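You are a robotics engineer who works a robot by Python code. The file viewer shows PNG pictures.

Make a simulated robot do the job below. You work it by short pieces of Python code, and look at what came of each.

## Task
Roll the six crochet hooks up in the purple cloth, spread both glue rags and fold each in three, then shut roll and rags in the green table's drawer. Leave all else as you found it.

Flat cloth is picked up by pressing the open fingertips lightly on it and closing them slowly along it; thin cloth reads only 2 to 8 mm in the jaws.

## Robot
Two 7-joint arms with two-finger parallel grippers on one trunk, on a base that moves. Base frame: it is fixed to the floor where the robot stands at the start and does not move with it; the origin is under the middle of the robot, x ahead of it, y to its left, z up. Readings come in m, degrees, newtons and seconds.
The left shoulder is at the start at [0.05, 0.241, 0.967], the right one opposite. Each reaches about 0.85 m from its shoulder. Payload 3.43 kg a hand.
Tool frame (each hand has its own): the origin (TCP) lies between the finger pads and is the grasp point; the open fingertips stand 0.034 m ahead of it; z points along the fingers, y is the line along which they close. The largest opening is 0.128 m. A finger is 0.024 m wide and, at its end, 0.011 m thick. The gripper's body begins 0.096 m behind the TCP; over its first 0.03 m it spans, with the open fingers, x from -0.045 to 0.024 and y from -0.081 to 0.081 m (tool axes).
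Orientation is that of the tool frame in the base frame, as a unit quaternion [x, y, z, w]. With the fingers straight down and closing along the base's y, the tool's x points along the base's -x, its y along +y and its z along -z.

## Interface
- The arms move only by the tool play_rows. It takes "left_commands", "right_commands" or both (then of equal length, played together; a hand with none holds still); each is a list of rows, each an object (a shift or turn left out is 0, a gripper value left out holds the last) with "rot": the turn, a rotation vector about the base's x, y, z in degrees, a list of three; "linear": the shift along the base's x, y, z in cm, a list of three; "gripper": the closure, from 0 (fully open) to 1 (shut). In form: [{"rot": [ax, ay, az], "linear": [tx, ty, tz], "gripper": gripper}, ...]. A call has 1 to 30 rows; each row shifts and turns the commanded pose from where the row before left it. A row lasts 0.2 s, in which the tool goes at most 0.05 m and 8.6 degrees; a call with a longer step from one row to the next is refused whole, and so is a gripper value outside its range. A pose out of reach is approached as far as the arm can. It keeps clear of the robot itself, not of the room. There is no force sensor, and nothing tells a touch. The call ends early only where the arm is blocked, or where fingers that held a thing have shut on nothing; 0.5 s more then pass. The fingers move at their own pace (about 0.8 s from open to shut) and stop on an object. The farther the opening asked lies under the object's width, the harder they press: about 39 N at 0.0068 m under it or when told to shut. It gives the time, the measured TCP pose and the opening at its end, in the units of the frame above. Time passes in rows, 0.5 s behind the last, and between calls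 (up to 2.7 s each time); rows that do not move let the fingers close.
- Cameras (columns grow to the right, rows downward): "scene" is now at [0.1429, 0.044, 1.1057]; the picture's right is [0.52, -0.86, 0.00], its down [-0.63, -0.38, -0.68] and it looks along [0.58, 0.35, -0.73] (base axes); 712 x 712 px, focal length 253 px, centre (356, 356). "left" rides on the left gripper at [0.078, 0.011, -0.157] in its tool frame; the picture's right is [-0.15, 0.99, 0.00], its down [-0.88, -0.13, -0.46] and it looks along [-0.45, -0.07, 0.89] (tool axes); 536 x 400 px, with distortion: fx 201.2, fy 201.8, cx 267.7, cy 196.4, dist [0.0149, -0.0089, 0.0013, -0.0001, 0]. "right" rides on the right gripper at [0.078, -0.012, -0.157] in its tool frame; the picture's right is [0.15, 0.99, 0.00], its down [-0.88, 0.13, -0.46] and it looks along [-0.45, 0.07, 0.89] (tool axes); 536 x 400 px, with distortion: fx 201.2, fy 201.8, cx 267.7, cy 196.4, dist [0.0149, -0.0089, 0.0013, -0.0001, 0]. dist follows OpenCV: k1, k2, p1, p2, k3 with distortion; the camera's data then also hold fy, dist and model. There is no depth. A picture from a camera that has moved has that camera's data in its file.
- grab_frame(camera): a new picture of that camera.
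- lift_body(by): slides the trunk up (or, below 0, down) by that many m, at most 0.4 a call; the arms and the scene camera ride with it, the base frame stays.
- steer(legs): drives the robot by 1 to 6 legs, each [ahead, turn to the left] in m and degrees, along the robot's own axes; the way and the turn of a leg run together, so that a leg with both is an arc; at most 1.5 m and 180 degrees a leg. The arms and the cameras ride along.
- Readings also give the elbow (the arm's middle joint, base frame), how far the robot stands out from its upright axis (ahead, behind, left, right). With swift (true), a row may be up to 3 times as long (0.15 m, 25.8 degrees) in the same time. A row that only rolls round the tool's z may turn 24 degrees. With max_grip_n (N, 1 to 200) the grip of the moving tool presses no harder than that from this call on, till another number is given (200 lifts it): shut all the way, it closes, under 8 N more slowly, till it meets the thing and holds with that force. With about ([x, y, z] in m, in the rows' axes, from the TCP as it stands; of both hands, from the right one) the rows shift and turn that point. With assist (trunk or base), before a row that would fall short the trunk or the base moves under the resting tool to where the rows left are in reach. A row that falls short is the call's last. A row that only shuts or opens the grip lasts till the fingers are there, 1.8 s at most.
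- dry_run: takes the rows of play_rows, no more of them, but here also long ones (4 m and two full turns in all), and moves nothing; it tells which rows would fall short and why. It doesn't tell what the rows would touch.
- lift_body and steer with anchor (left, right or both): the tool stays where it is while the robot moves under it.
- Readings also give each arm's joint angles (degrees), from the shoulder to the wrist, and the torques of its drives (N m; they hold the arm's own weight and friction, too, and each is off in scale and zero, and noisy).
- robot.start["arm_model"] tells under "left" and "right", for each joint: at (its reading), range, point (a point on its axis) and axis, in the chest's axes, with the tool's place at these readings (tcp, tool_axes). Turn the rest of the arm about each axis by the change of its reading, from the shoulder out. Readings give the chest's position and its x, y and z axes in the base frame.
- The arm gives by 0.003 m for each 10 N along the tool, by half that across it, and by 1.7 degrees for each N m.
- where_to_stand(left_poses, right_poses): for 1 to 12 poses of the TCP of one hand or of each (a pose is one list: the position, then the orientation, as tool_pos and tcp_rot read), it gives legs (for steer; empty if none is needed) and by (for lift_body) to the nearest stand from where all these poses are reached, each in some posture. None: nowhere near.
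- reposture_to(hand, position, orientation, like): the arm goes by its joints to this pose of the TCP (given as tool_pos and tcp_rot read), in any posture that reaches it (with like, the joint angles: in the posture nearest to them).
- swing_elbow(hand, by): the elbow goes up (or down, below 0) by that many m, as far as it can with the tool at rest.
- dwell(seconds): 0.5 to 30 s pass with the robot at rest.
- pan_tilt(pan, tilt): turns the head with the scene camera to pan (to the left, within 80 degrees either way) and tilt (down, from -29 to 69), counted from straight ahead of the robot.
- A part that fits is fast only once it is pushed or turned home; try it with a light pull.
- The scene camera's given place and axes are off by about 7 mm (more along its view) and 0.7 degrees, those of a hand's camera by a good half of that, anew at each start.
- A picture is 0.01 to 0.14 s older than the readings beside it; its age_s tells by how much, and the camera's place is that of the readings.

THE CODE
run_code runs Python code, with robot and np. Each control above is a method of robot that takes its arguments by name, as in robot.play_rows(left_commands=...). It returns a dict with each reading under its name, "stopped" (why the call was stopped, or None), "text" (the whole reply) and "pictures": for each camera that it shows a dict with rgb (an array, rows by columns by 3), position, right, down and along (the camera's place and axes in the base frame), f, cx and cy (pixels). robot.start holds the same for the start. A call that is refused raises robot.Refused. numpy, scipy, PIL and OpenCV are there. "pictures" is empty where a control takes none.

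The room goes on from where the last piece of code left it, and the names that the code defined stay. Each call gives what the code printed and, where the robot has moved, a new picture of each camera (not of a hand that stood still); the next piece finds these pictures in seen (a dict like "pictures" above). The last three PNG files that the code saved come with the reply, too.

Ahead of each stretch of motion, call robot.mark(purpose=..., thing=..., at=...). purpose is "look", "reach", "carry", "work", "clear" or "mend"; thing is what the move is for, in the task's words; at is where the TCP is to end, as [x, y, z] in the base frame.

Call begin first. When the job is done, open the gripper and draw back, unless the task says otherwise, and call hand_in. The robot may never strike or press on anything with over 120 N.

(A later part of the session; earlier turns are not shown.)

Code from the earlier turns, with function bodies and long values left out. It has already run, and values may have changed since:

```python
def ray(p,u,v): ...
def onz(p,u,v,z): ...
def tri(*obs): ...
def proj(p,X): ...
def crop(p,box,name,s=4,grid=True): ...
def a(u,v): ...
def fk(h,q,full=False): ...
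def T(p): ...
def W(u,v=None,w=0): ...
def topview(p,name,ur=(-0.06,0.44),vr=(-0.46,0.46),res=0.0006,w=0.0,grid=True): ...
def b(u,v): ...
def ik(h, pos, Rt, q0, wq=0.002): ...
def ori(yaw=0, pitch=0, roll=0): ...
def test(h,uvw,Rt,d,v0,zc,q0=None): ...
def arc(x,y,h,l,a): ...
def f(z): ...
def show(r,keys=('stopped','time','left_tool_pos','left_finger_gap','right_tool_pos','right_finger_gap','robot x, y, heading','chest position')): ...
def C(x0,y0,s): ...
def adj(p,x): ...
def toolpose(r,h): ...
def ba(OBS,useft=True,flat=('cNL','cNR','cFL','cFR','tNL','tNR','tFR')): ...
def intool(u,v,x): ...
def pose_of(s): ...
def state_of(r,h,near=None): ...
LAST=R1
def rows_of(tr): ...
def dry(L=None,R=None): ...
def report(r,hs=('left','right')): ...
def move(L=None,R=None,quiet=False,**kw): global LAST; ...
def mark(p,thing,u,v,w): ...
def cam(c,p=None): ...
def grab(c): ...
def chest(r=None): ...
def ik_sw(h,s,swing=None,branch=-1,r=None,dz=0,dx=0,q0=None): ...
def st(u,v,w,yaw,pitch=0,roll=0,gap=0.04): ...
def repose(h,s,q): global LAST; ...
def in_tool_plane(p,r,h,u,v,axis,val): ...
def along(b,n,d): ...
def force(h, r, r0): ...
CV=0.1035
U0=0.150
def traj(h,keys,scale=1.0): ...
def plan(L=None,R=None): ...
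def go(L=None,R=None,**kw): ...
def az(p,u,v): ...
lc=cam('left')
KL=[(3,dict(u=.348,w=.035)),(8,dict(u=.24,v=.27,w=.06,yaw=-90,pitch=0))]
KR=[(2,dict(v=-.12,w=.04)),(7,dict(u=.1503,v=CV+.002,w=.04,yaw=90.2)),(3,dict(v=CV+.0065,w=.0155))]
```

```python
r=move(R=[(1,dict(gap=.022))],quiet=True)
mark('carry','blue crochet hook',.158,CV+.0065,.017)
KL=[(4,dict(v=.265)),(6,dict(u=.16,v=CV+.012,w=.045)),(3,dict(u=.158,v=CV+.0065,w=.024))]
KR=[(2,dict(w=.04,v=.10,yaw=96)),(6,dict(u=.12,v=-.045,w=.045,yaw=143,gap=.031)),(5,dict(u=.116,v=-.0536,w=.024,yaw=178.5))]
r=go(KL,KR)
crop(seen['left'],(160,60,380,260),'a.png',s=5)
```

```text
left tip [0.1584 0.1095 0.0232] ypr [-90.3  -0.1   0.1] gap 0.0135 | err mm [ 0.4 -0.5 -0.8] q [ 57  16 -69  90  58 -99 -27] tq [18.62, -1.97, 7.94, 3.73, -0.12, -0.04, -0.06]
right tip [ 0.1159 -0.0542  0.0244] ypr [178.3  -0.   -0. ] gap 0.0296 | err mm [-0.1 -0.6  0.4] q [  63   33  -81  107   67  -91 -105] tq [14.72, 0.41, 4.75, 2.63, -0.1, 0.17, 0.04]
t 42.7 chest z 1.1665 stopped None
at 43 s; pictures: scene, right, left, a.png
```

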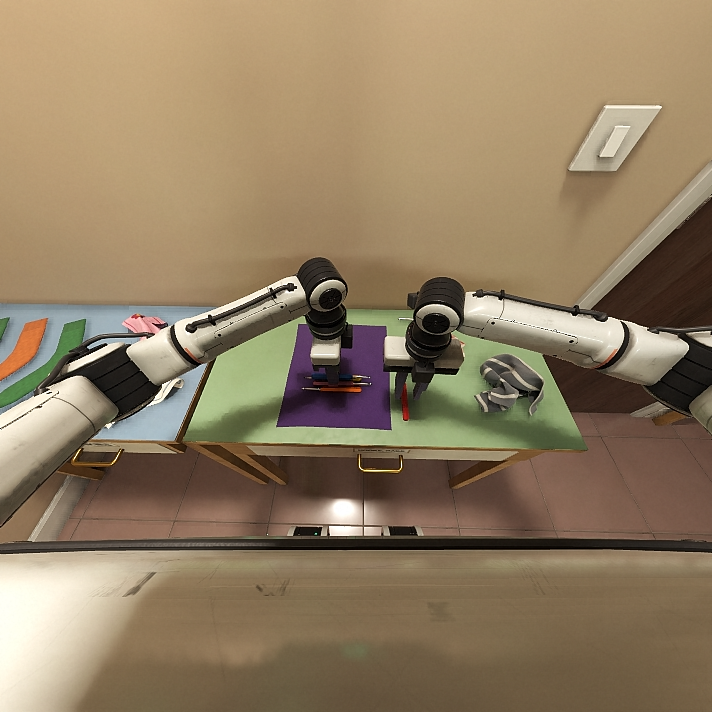

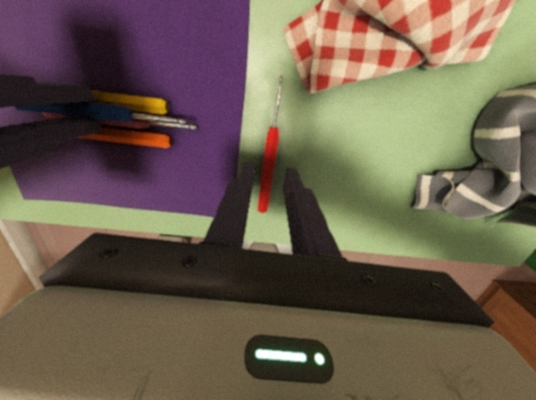

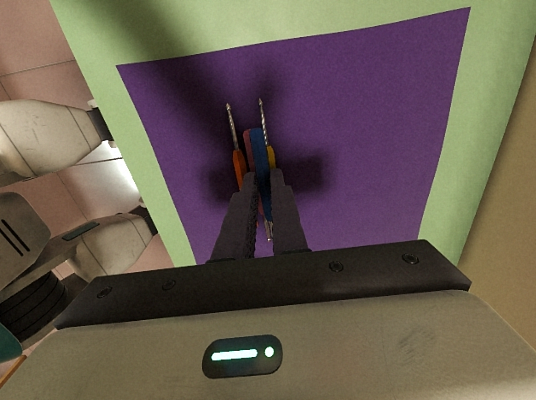

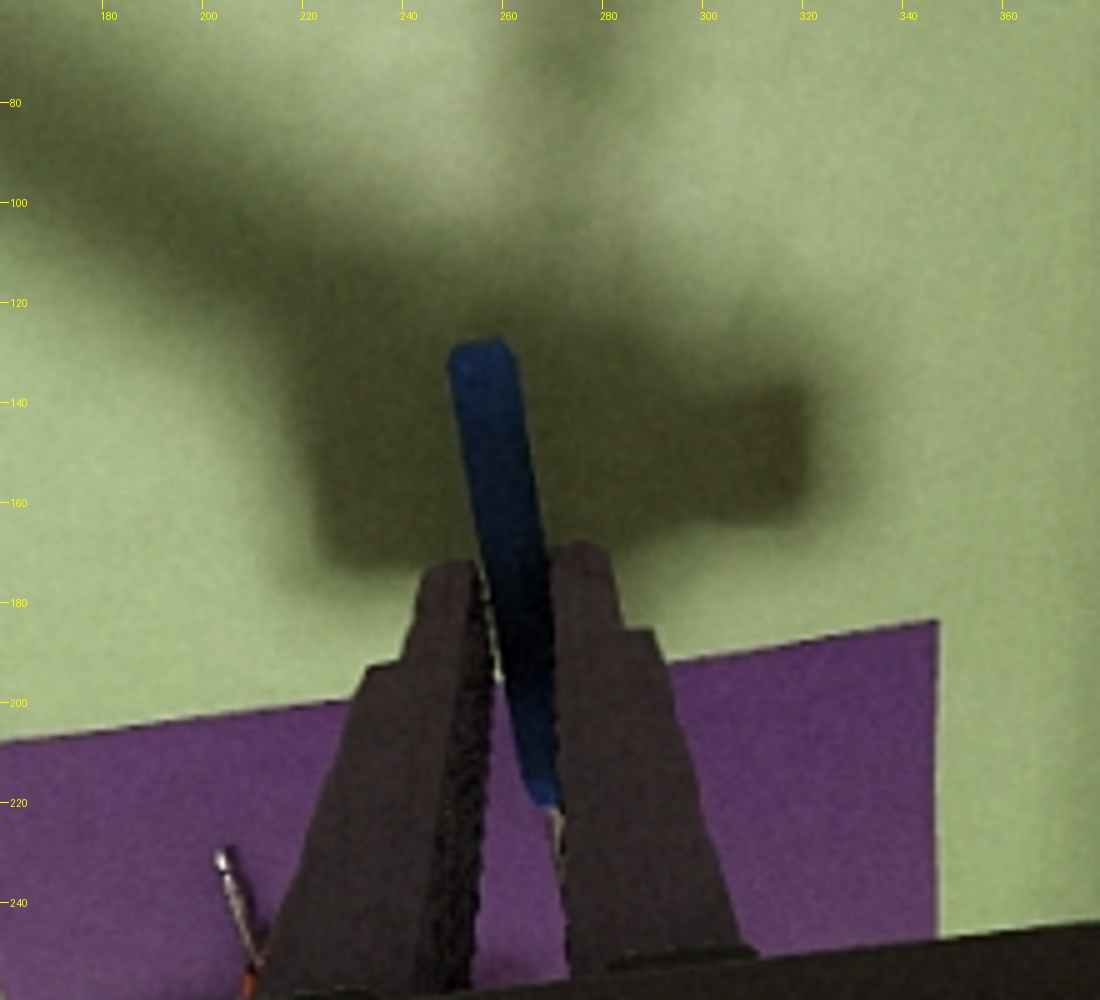

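```python
r=move(L=[(2,dict(w=.018)),(1,{}),(1,dict(gap=.024)),(3,{})],R=[(3,dict(w=.002)),(1,dict(gap=0)),(3,{})])
mark('carry','red crochet hook',.1425,CV+.0065,.03)
KL=[(2,dict(w=.045,v=.115)),(6,dict(u=.10,v=.27,w=.07,gap=.045))]
KR=[(2,dict(w=.035,yaw=172)),(6,dict(u=.128,v=.0,w=.055,yaw=128)),(5,dict(u=.1422,v=CV+.0065,w=.034,yaw=90.2))]
r=go(KL,KR)
crop(grab('right'),(170,40,390,260),'a.png',s=5)
```

```text
left tip [0.1584 0.1094 0.0179] ypr [-90.3  -0.1   0.1] gap 0.0244 | err mm [ 0.4 -0.6 -0.1] q [ 56  16 -69  89  57 -98 -27] tq [18.56, -1.85, 7.77, 3.62, -0.12, -0.04, -0.06]
right tip [ 0.1159 -0.0537  0.002 ] ypr [178.3  -0.   -0. ] gap 0.0138 | err mm [-0.1 -0.1  0. ] q [  61   32  -82  105   65  -88 -106] tq [14.71, 0.67, 4.73, 2.71, -0.1, 0.13, 0.1]
t 46.0 chest z 1.1665 stopped None
left tip [0.1002 0.2698 0.0702] ypr [-89.9   0.    0.2] gap 0.0445 | err mm [ 0.2 -0.2  0.2] q [  53   48  -61  117   68 -101  -31] tq [14.35, 1.96, 8.02, 2.16, -0.13, -0.02, -0.08]
right tip [0.1415 0.1101 0.0344] ypr [90.2  0.3  0.2] gap 0.0138 | err mm [-0.7  0.1  0.4] q [ 60   1 -73  80  57 -99 -17] tq [15.77, -2.96, 4.56, 3.42, -0.18, 0.19, 0.15]
t 49.3 chest z 1.167 stopped None
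at 49 s; pictures: scene, right, left, a.png
```

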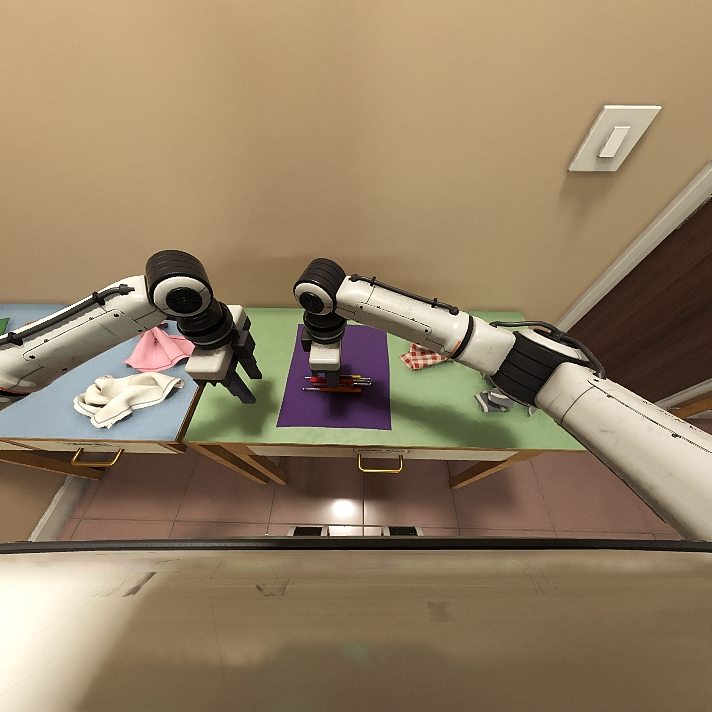

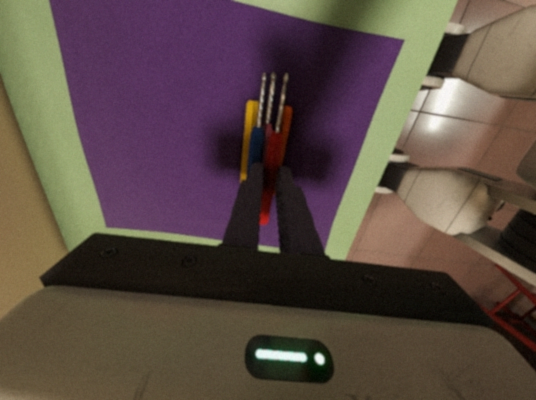

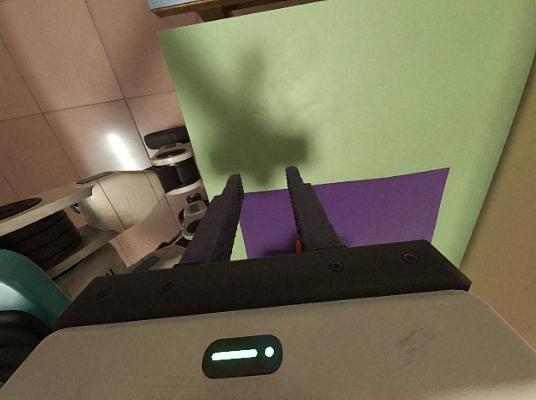

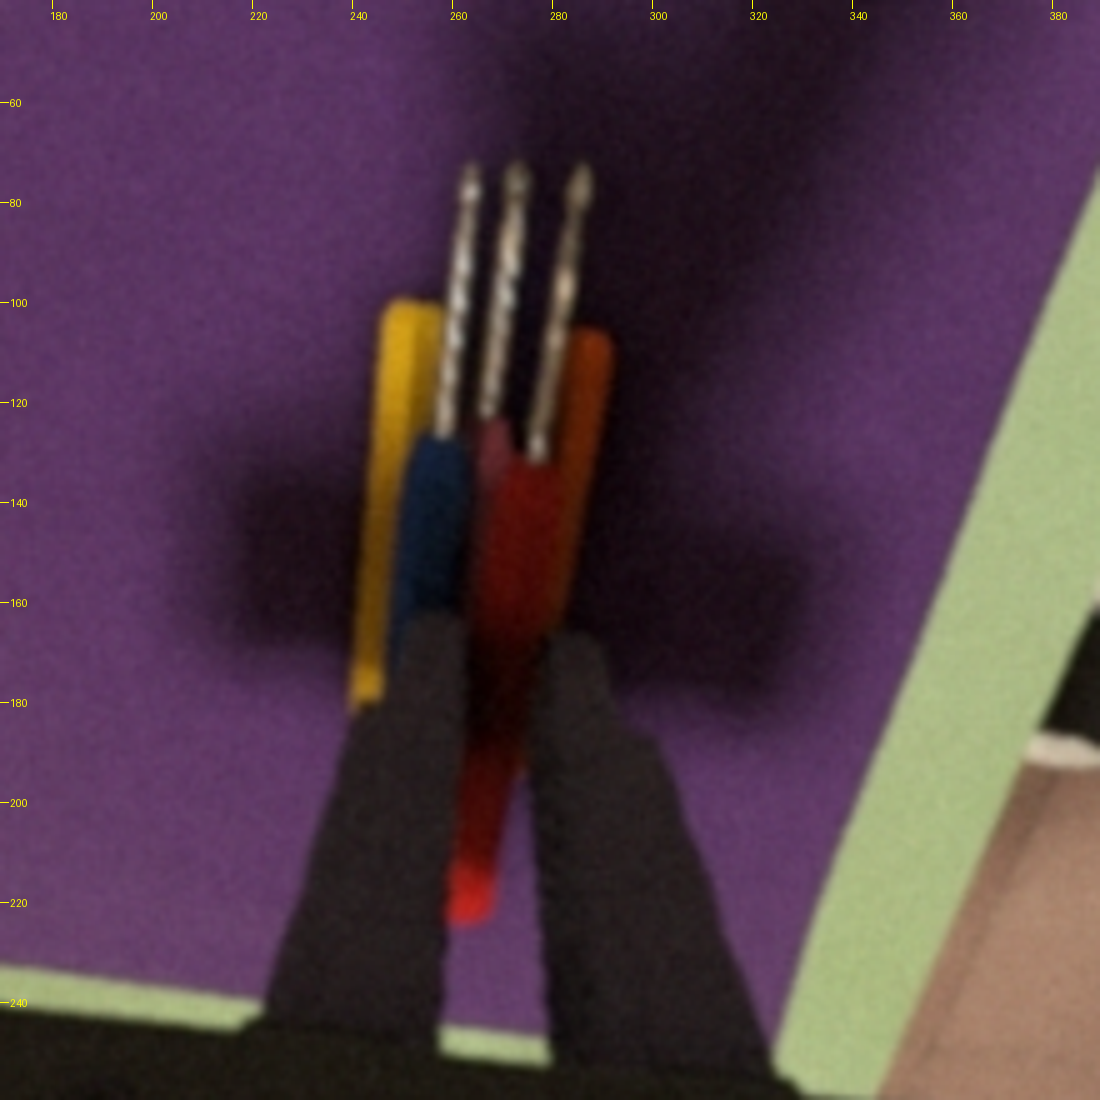

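```python
r=move(R=[(2,dict(w=.0265,u=.1428)),(1,dict(gap=.022))],quiet=True)
mark('reach','white crochet hook',.359,-.1453,.0035)
KR=[(2,dict(w=.055,u=.148,v=.103)),(9,dict(u=.353,v=-.143,w=.06,yaw=87.3,pitch=8,gap=.029)),(2,dict(u=.356,v=-.1453,w=.035))]
r=go(R=KR)
crop(grab('scene'),(270,330,400,430),'a.png',s=8)
```

```text
right tip [ 0.356  -0.1456  0.0352] ypr [87.4  8.1  0.1] gap 0.0286 | err mm [-0.  -0.3  0.2] q [ 68  20 -65  52  59 -83 -59] tq [19.52, 1.62, 3.71, 3.0, -0.2, 0.23, 0.14]
t 54.1 chest z 1.1674 stopped None
at 54 s; pictures: scene, right, a.png
```

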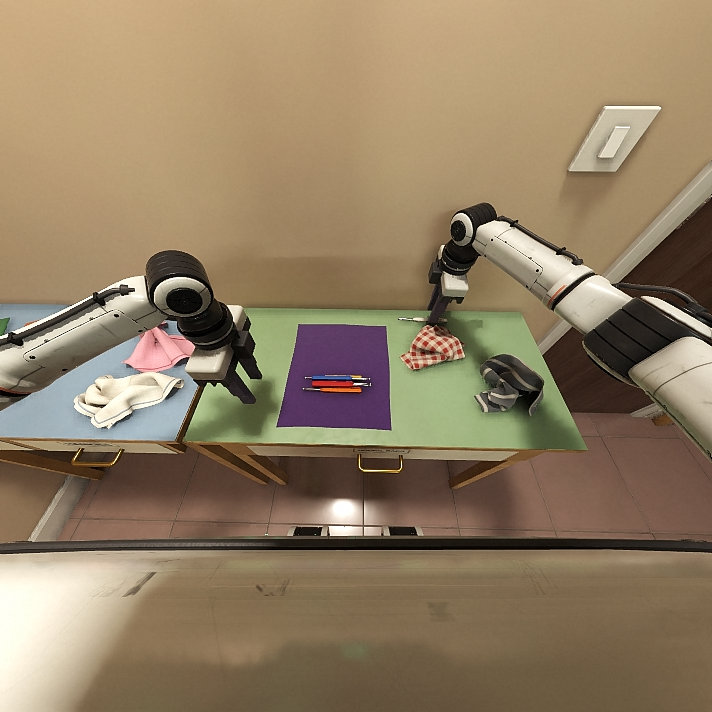

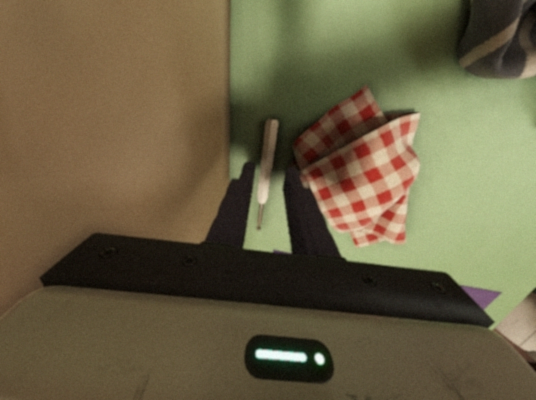

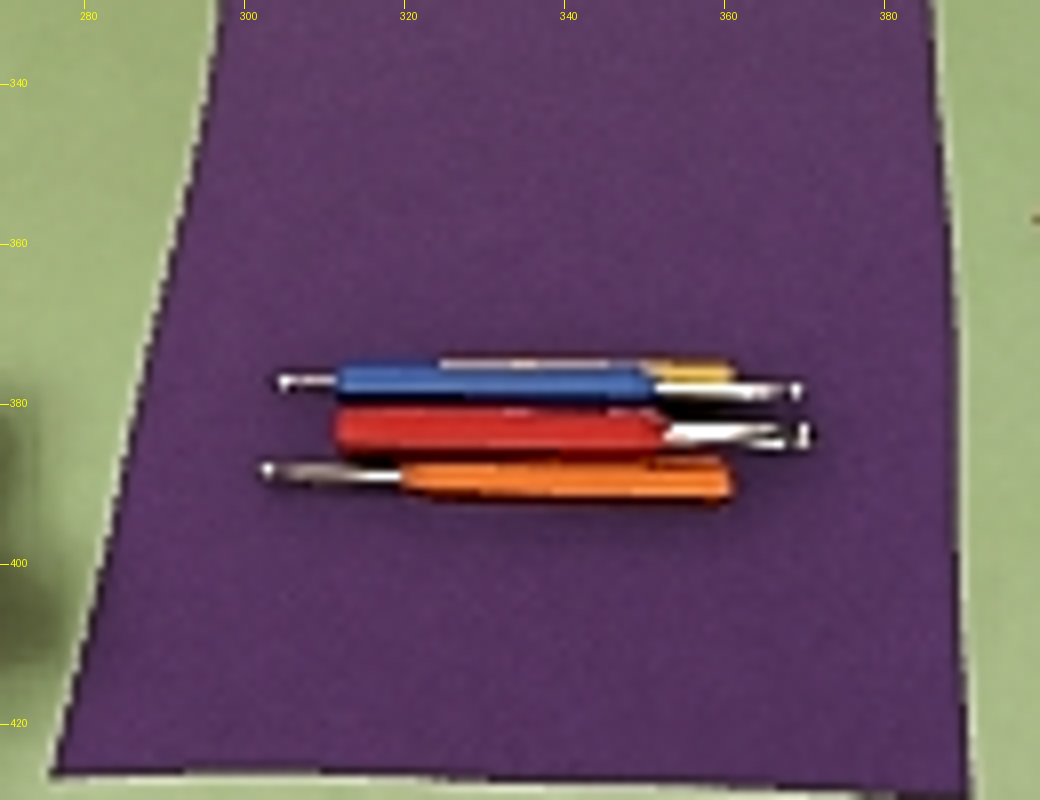

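```python
rc=cam('right')
print('white',T(onz(rc,272,119,0.759)).round(4),T(onz(rc,262,205,0.759)).round(4))
s_=cam('scene');c_=C(270,330,8)
print('blue',T(onz(s_,*c_(500,383),.771)).round(4),'red',T(onz(s_,*c_(500,433),.771)).round(4),'org',T(onz(s_,*c_(560,480),.759)).round(4))
r=move(R=[(3,dict(u=.3595,w=.0035)),(1,dict(gap=0)),(3,dict(w=.002))])
mark('carry','white crochet hook',.150,CV-.004,.028)
KR=[(3,dict(u=.355,w=.05,v=-.138)),(8,dict(u=.154,v=CV-.008,w=.06,yaw=90.2,pitch=0)),(3,dict(u=.1505,v=CV-.004,w=.034))]
r=go(R=KR)
crop(grab('right'),(170,40,390,260),'a.png',s=5)
```

```text
white [ 0.361  -0.1959  0.009 ] [ 0.3631 -0.0951  0.009 ]
blue [0.1607 0.1148 0.021 ] red [0.1438 0.1137 0.021 ] org [0.1351 0.0962 0.009 ]
right tip [ 0.3605 -0.1455  0.0055] ypr [87.4  8.4 -0.1] gap 0.0135 | err mm [ 1.  -0.2  3.5] q [ 66  18 -65  46  58 -78 -61] tq [15.48, 0.68, 2.62, 2.58, 0.22, -0.19, 0.14]
t 57.3 chest z 1.1675 stopped None
right tip [0.1497 0.0988 0.0336] ypr [90.2  0.   0.2] gap 0.0135 | err mm [-0.8 -0.7 -0.4] q [ 60   3 -72  80  58 -98 -19] tq [16.06, -3.57, 4.35, 3.6, -0.13, 0.11, 0.14]
t 61.0 chest z 1.1671 stopped None
at 61 s; pictures: scene, right, a.png
```

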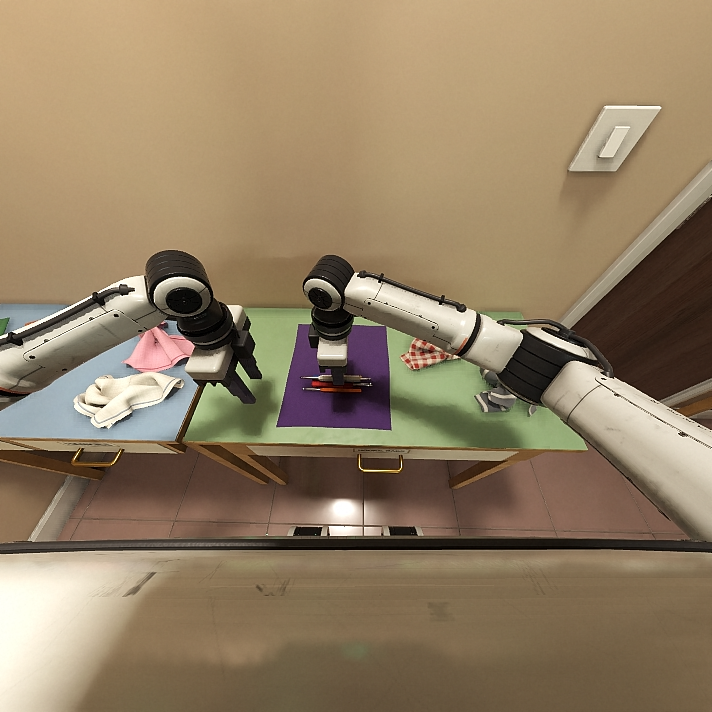

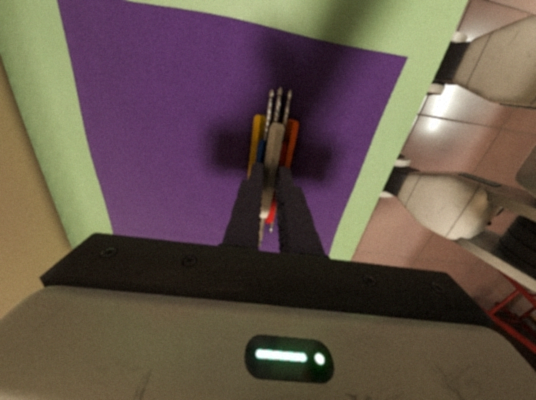

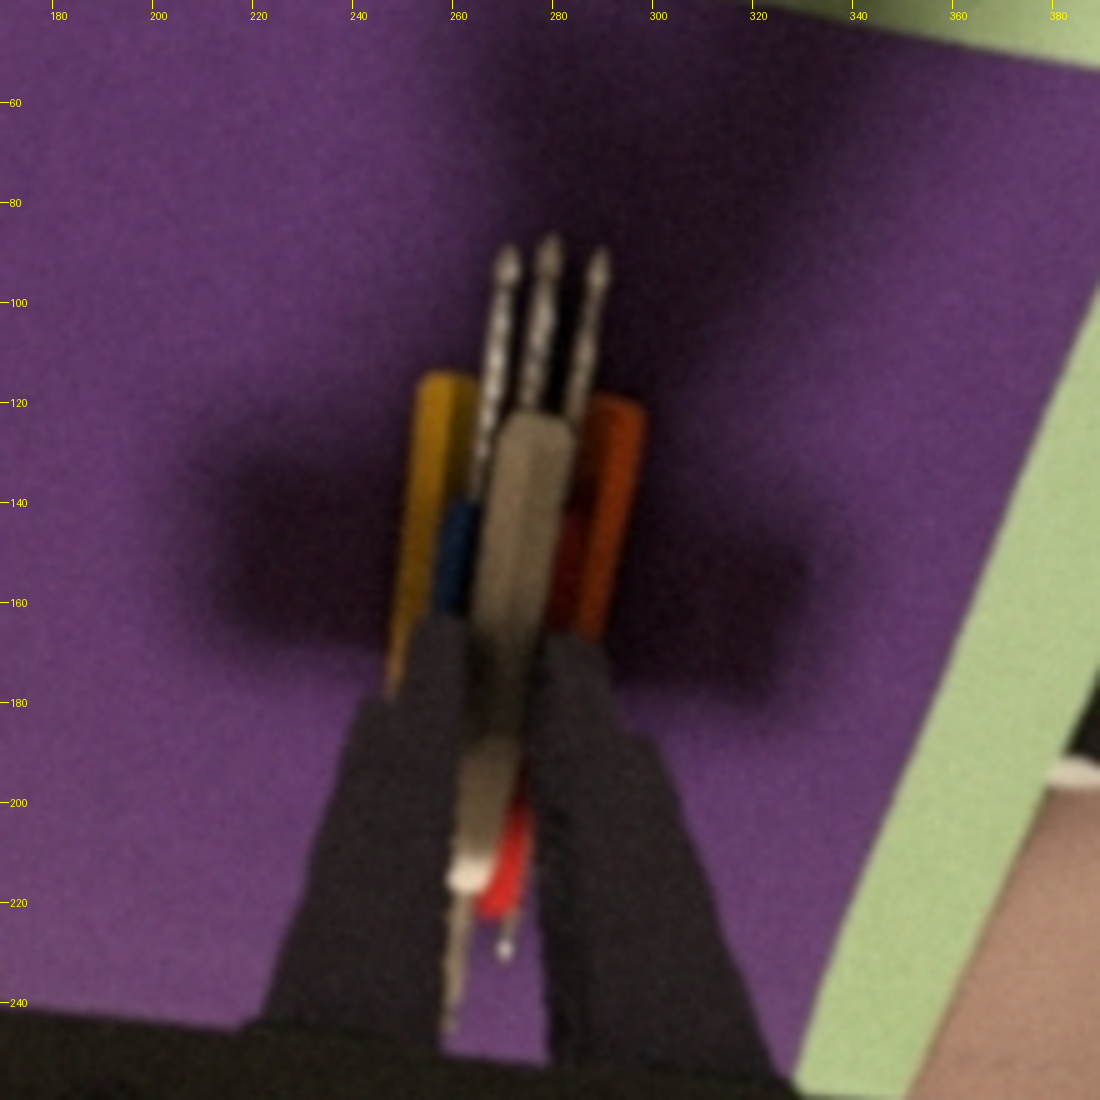

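```python
r=move(R=[(2,dict(w=.0295,u=.152)),(1,dict(gap=.029))],quiet=True)
mark('reach','near edge of the purple cloth',.064,CV,.02)
KL=[(8,dict(u=.0645,v=CV+.088,w=.02,yaw=-90,gap=.029))]
KR=[(2,dict(w=.055,u=.148,v=.095)),(6,dict(u=.0635,v=CV-.088,w=.02,yaw=90))]
KR=[(2,dict(w=.055,u=.148,v=.095)),(4,dict(u=.07,v=CV-.082,w=.045,yaw=90)),(2,dict(u=.0635,v=CV-.088,w=.02))]
r=go(KL,KR)
crop(grab('scene'),(250,330,420,450),'a.png',s=7)
topview(cam('left',grab('left')),'b.png',ur=(0,0.2),vr=(0.08,0.28),res=0.0003,w=0.002)
topview(cam('right',grab('right')),'c.png',ur=(0,0.2),vr=(-0.08,0.12),res=0.0003,w=0.002)
```

```text
left tip [0.0649 0.1913 0.0194] ypr [-89.9  -0.   -0. ] gap 0.0299 | err mm [ 0.4 -0.2 -0.6] q [  48   36  -68  118   58 -100  -19] tq [13.71, 0.03, 7.17, 3.35, -0.24, 0.05, -0.09]
right tip [0.0626 0.0144 0.0202] ypr [90.2  0.   0.2] gap 0.0294 | err mm [-0.9 -1.1  0.2] q [ 55  22 -77 110  59 -99  -7] tq [13.92, -1.45, 4.42, 2.98, -0.03, 0.07, 0.07]
t 64.2 chest z 1.1673 stopped None
at 64 s; pictures: scene, right, left, a.png, b.png, c.png
```

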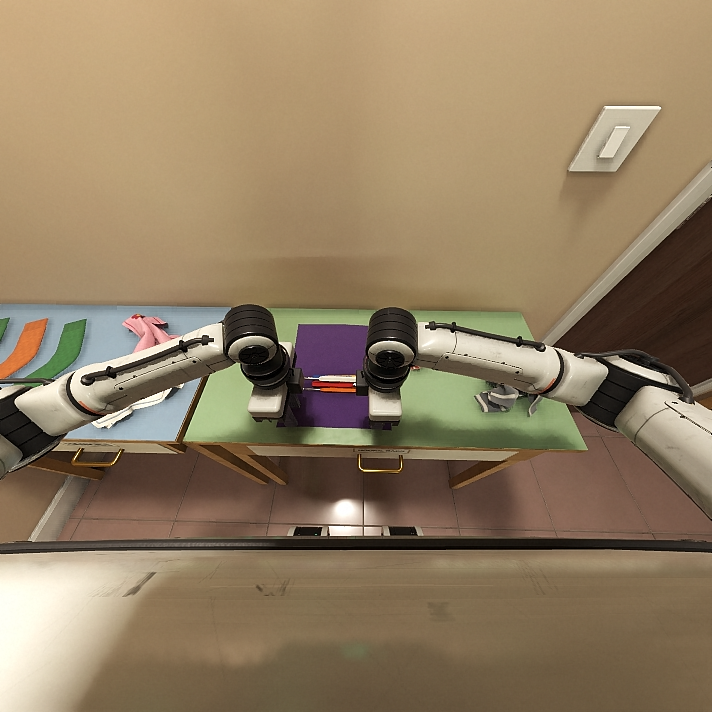

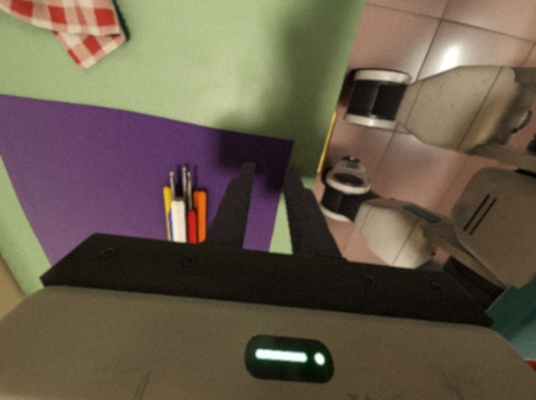

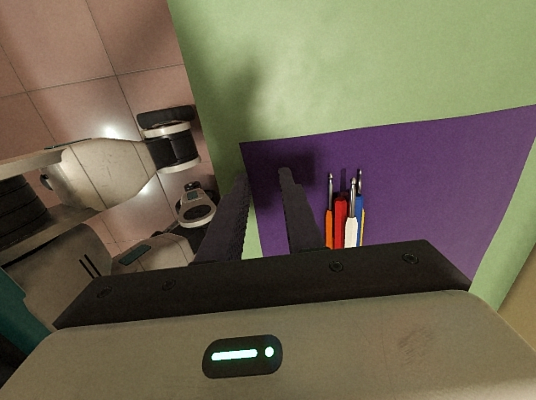

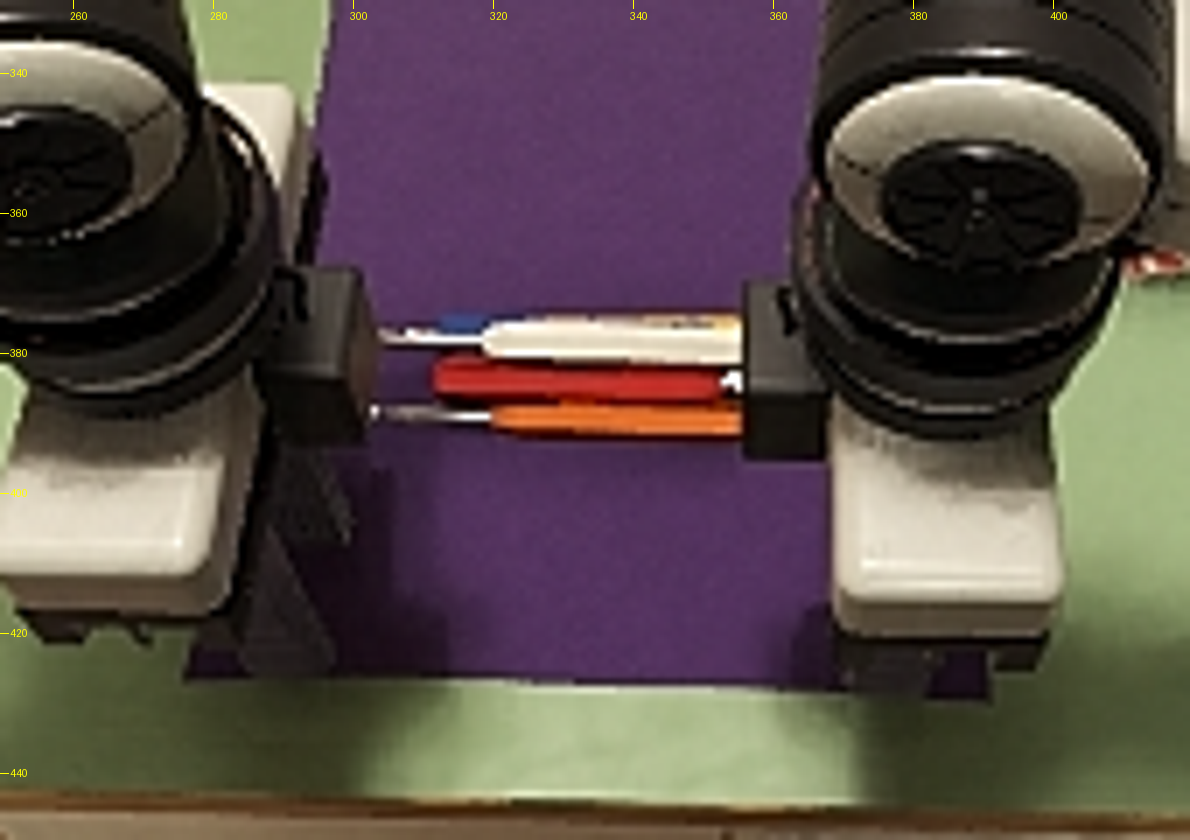

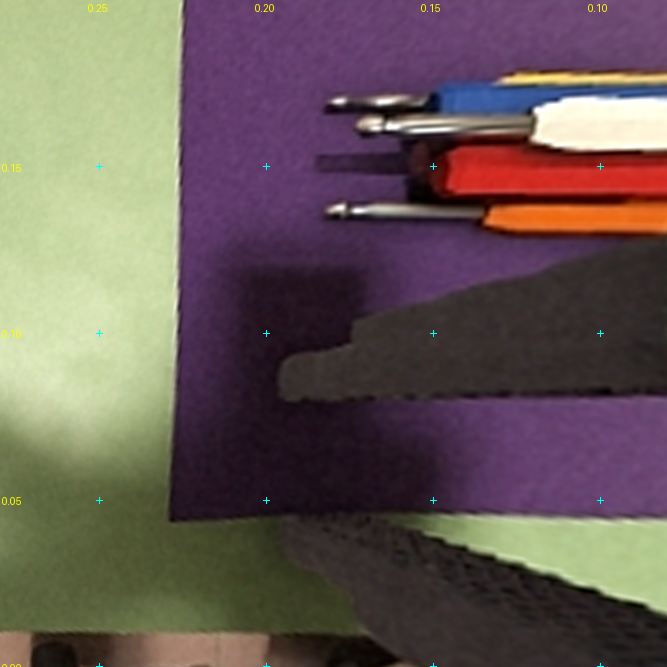

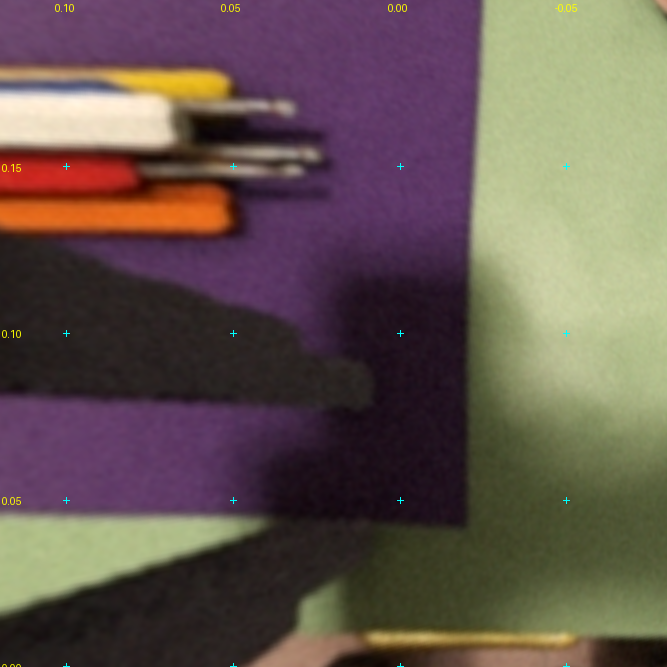

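```python
Rfree=LAST
r=move(L=[(3,dict(u=.0675,w=-.0005))],R=[(3,dict(u=.0665,w=-.0005))])
print(force('left',r,Rfree),force('right',r,Rfree))
def closekeys(g0,n): return [(1,dict(gap=g)) for g in np.linspace(g0,0,n+1)[1:]]+[(2,{})]
r=move(L=closekeys(.029,6),R=closekeys(.029,6),max_grip_n=15)
crop(grab('left'),(170,90,390,270),'a.png',s=5)
crop(grab('right'),(150,90,370,270),'b.png',s=5)
```

```text
left tip [0.0675 0.1912 0.0011] ypr [-89.9  -0.1  -0.1] gap 0.0291 | err mm [ 0.  -0.3  1.6] q [ 47  36 -69 115  56 -97 -21] tq [12.24, 0.37, 5.62, 2.46, -0.15, 0.04, -0.05]
right tip [0.0655 0.0149 0.0013] ypr [90.2  0.   0.2] gap 0.0294 | err mm [-1.  -0.6  1.8] q [ 54  22 -78 108  57 -97  -8] tq [11.95, -0.75, 3.36, 2.44, -0.25, 0.25, 0.11]
t 65.8 chest z 1.1674 stopped None
[ 0.1 -0.   5.2] [ 0.1 -0.3  5.3]
left tip [0.0676 0.1909 0.0011] ypr [-90.    0.1  -0.1] gap 0.0065 | err mm [ 0.1 -0.6  1.6] q [ 47  36 -69 115  56 -97 -21] tq [12.18, 0.48, 5.71, 2.51, -0.15, 0.16, -0.05]
right tip [0.0662 0.0154 0.0012] ypr [90.   0.3  0. ] gap 0.0068 | err mm [-0.3 -0.1  1.7] q [ 54  21 -78 108  57 -97  -8] tq [11.57, -1.2, 3.39, 2.67, -0.04, 0.16, 0.1]
t 74.2 chest z 1.1674 stopped None
at 74 s; pictures: scene, right, left, a.png, b.png
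```

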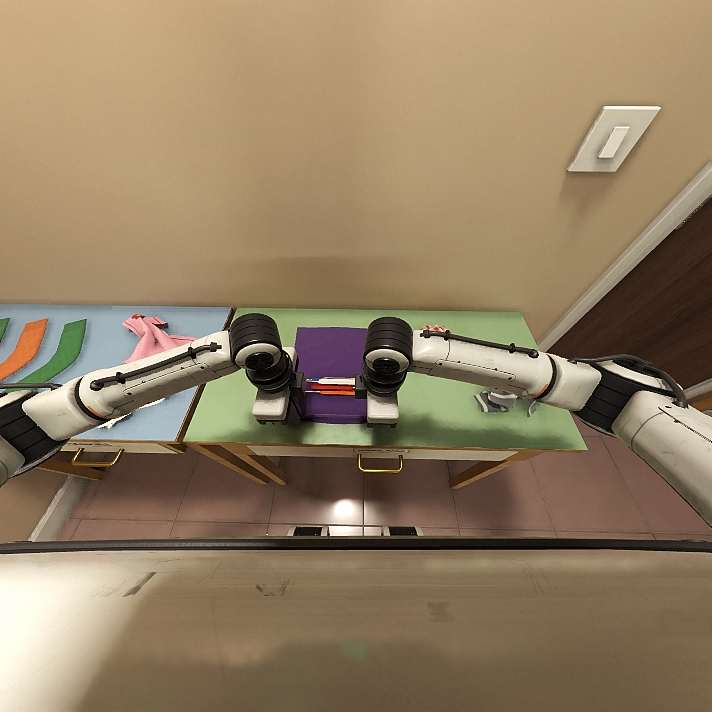

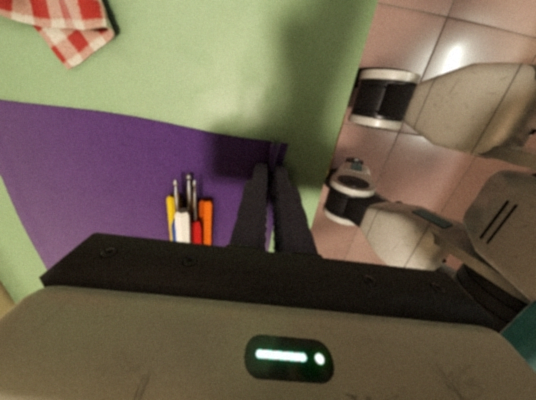

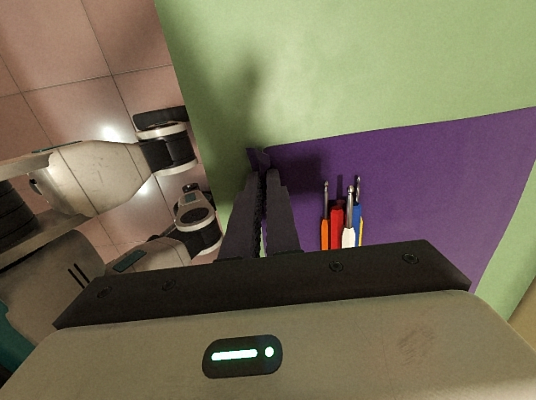

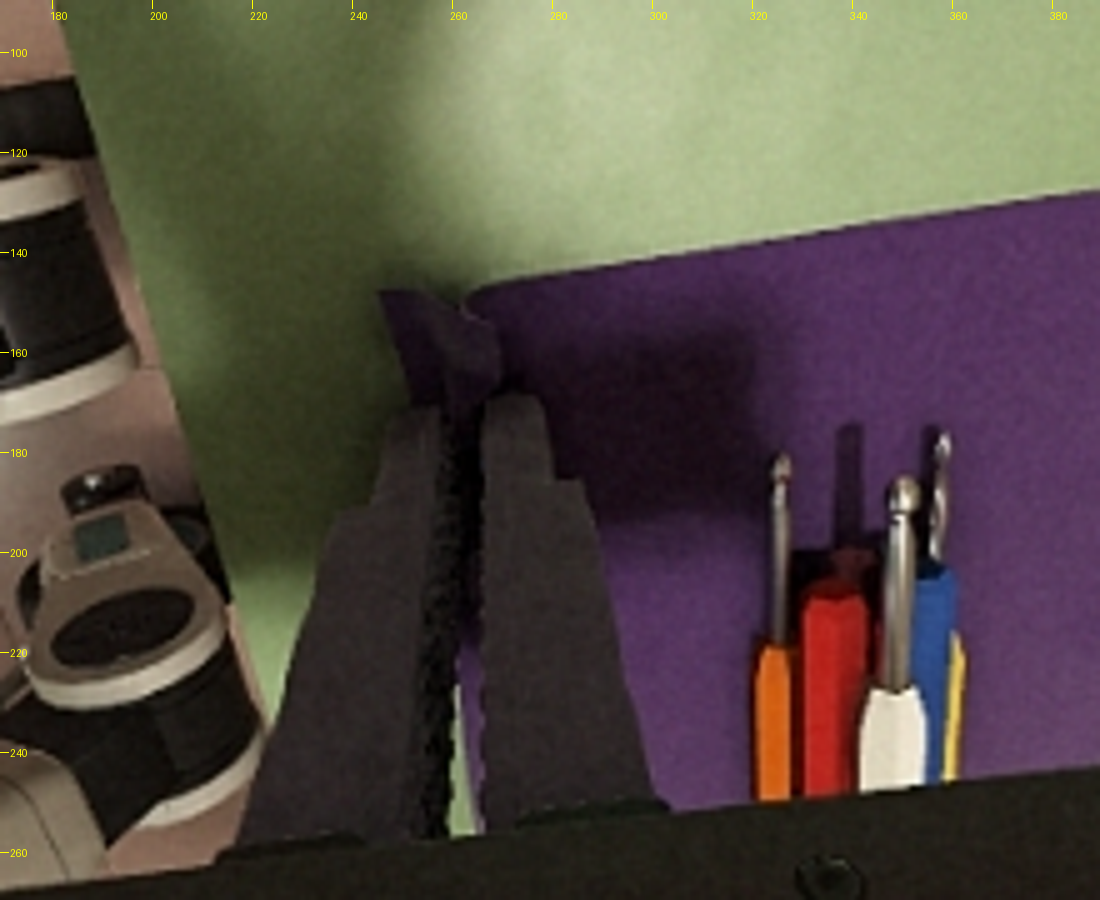

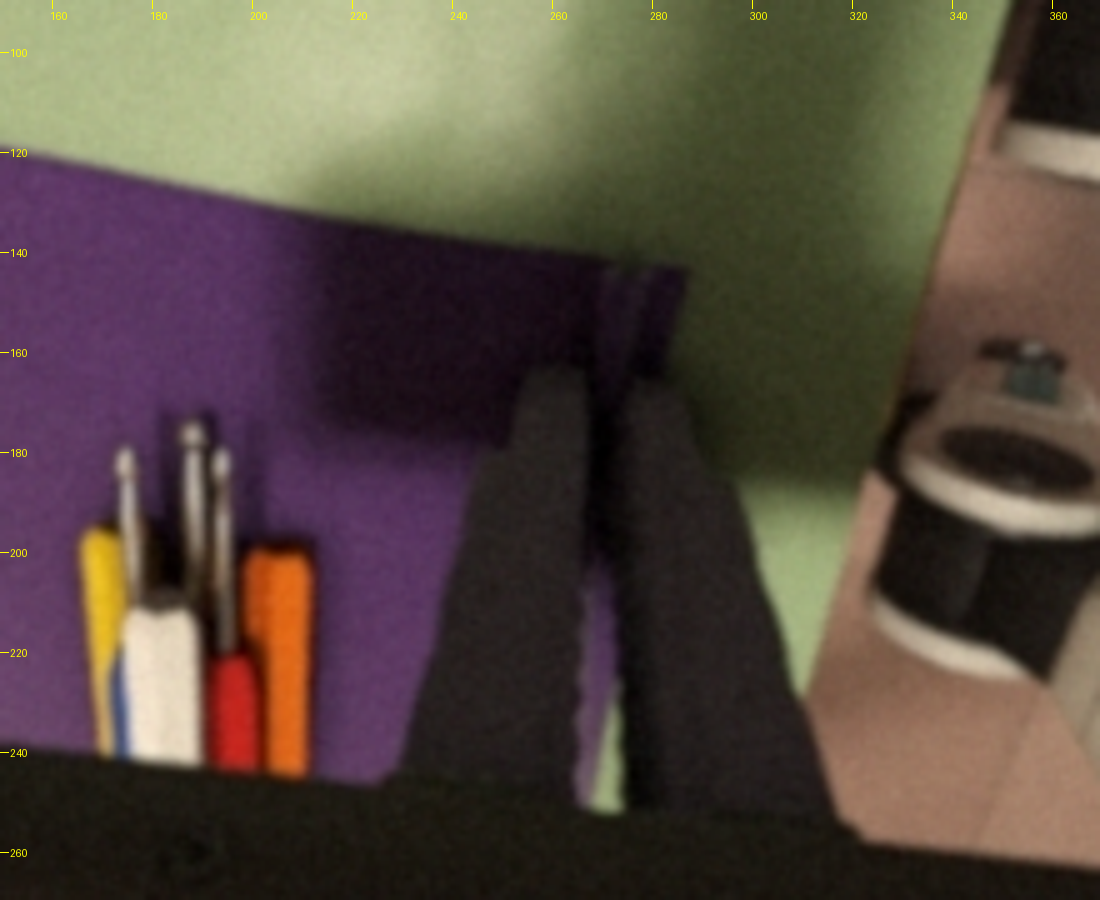

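```python
mark('work','purple cloth over the hooks',.14,CV,.045)
K=[(2,dict(u=.073,w=.022,pitch=-3)),(2,dict(u=.089,w=.042,pitch=-9)),(2,dict(u=.112,w=.051,pitch=-15)),(3,dict(u=.140,w=.046,pitch=-22))]
r=go(K,K)
def zoomall(sbox=(250,310,420,450)):
    crop(grab('scene'),sbox,'a.png',s=7)
    crop(grab('left'),(130,60,410,270),'b.png',s=4)
    crop(grab('right'),(130,60,410,270),'c.png',s=4)
zoomall()
```

```text
left tip [0.1401 0.1912 0.0461] ypr [-90.  -22.   -0.1] gap 0.0065 | err mm [ 0.1 -0.3  0.1] q [  67   23  -75   74   85 -104  -41] tq [21.66, -1.11, 8.1, 2.01, 0.25, -0.56, -0.1]
right tip [0.1394 0.0151 0.0459] ypr [ 90.  -21.9  -0.1] gap 0.0068 | err mm [-0.6 -0.4 -0.1] q [  66   10  -73   67   82 -104  -33] tq [18.05, -1.41, 4.18, 2.89, 0.13, -0.07, 0.15]
t 76.8 chest z 1.1668 stopped None
at 77 s; pictures: scene, right, left, a.png, b.png, c.png
```

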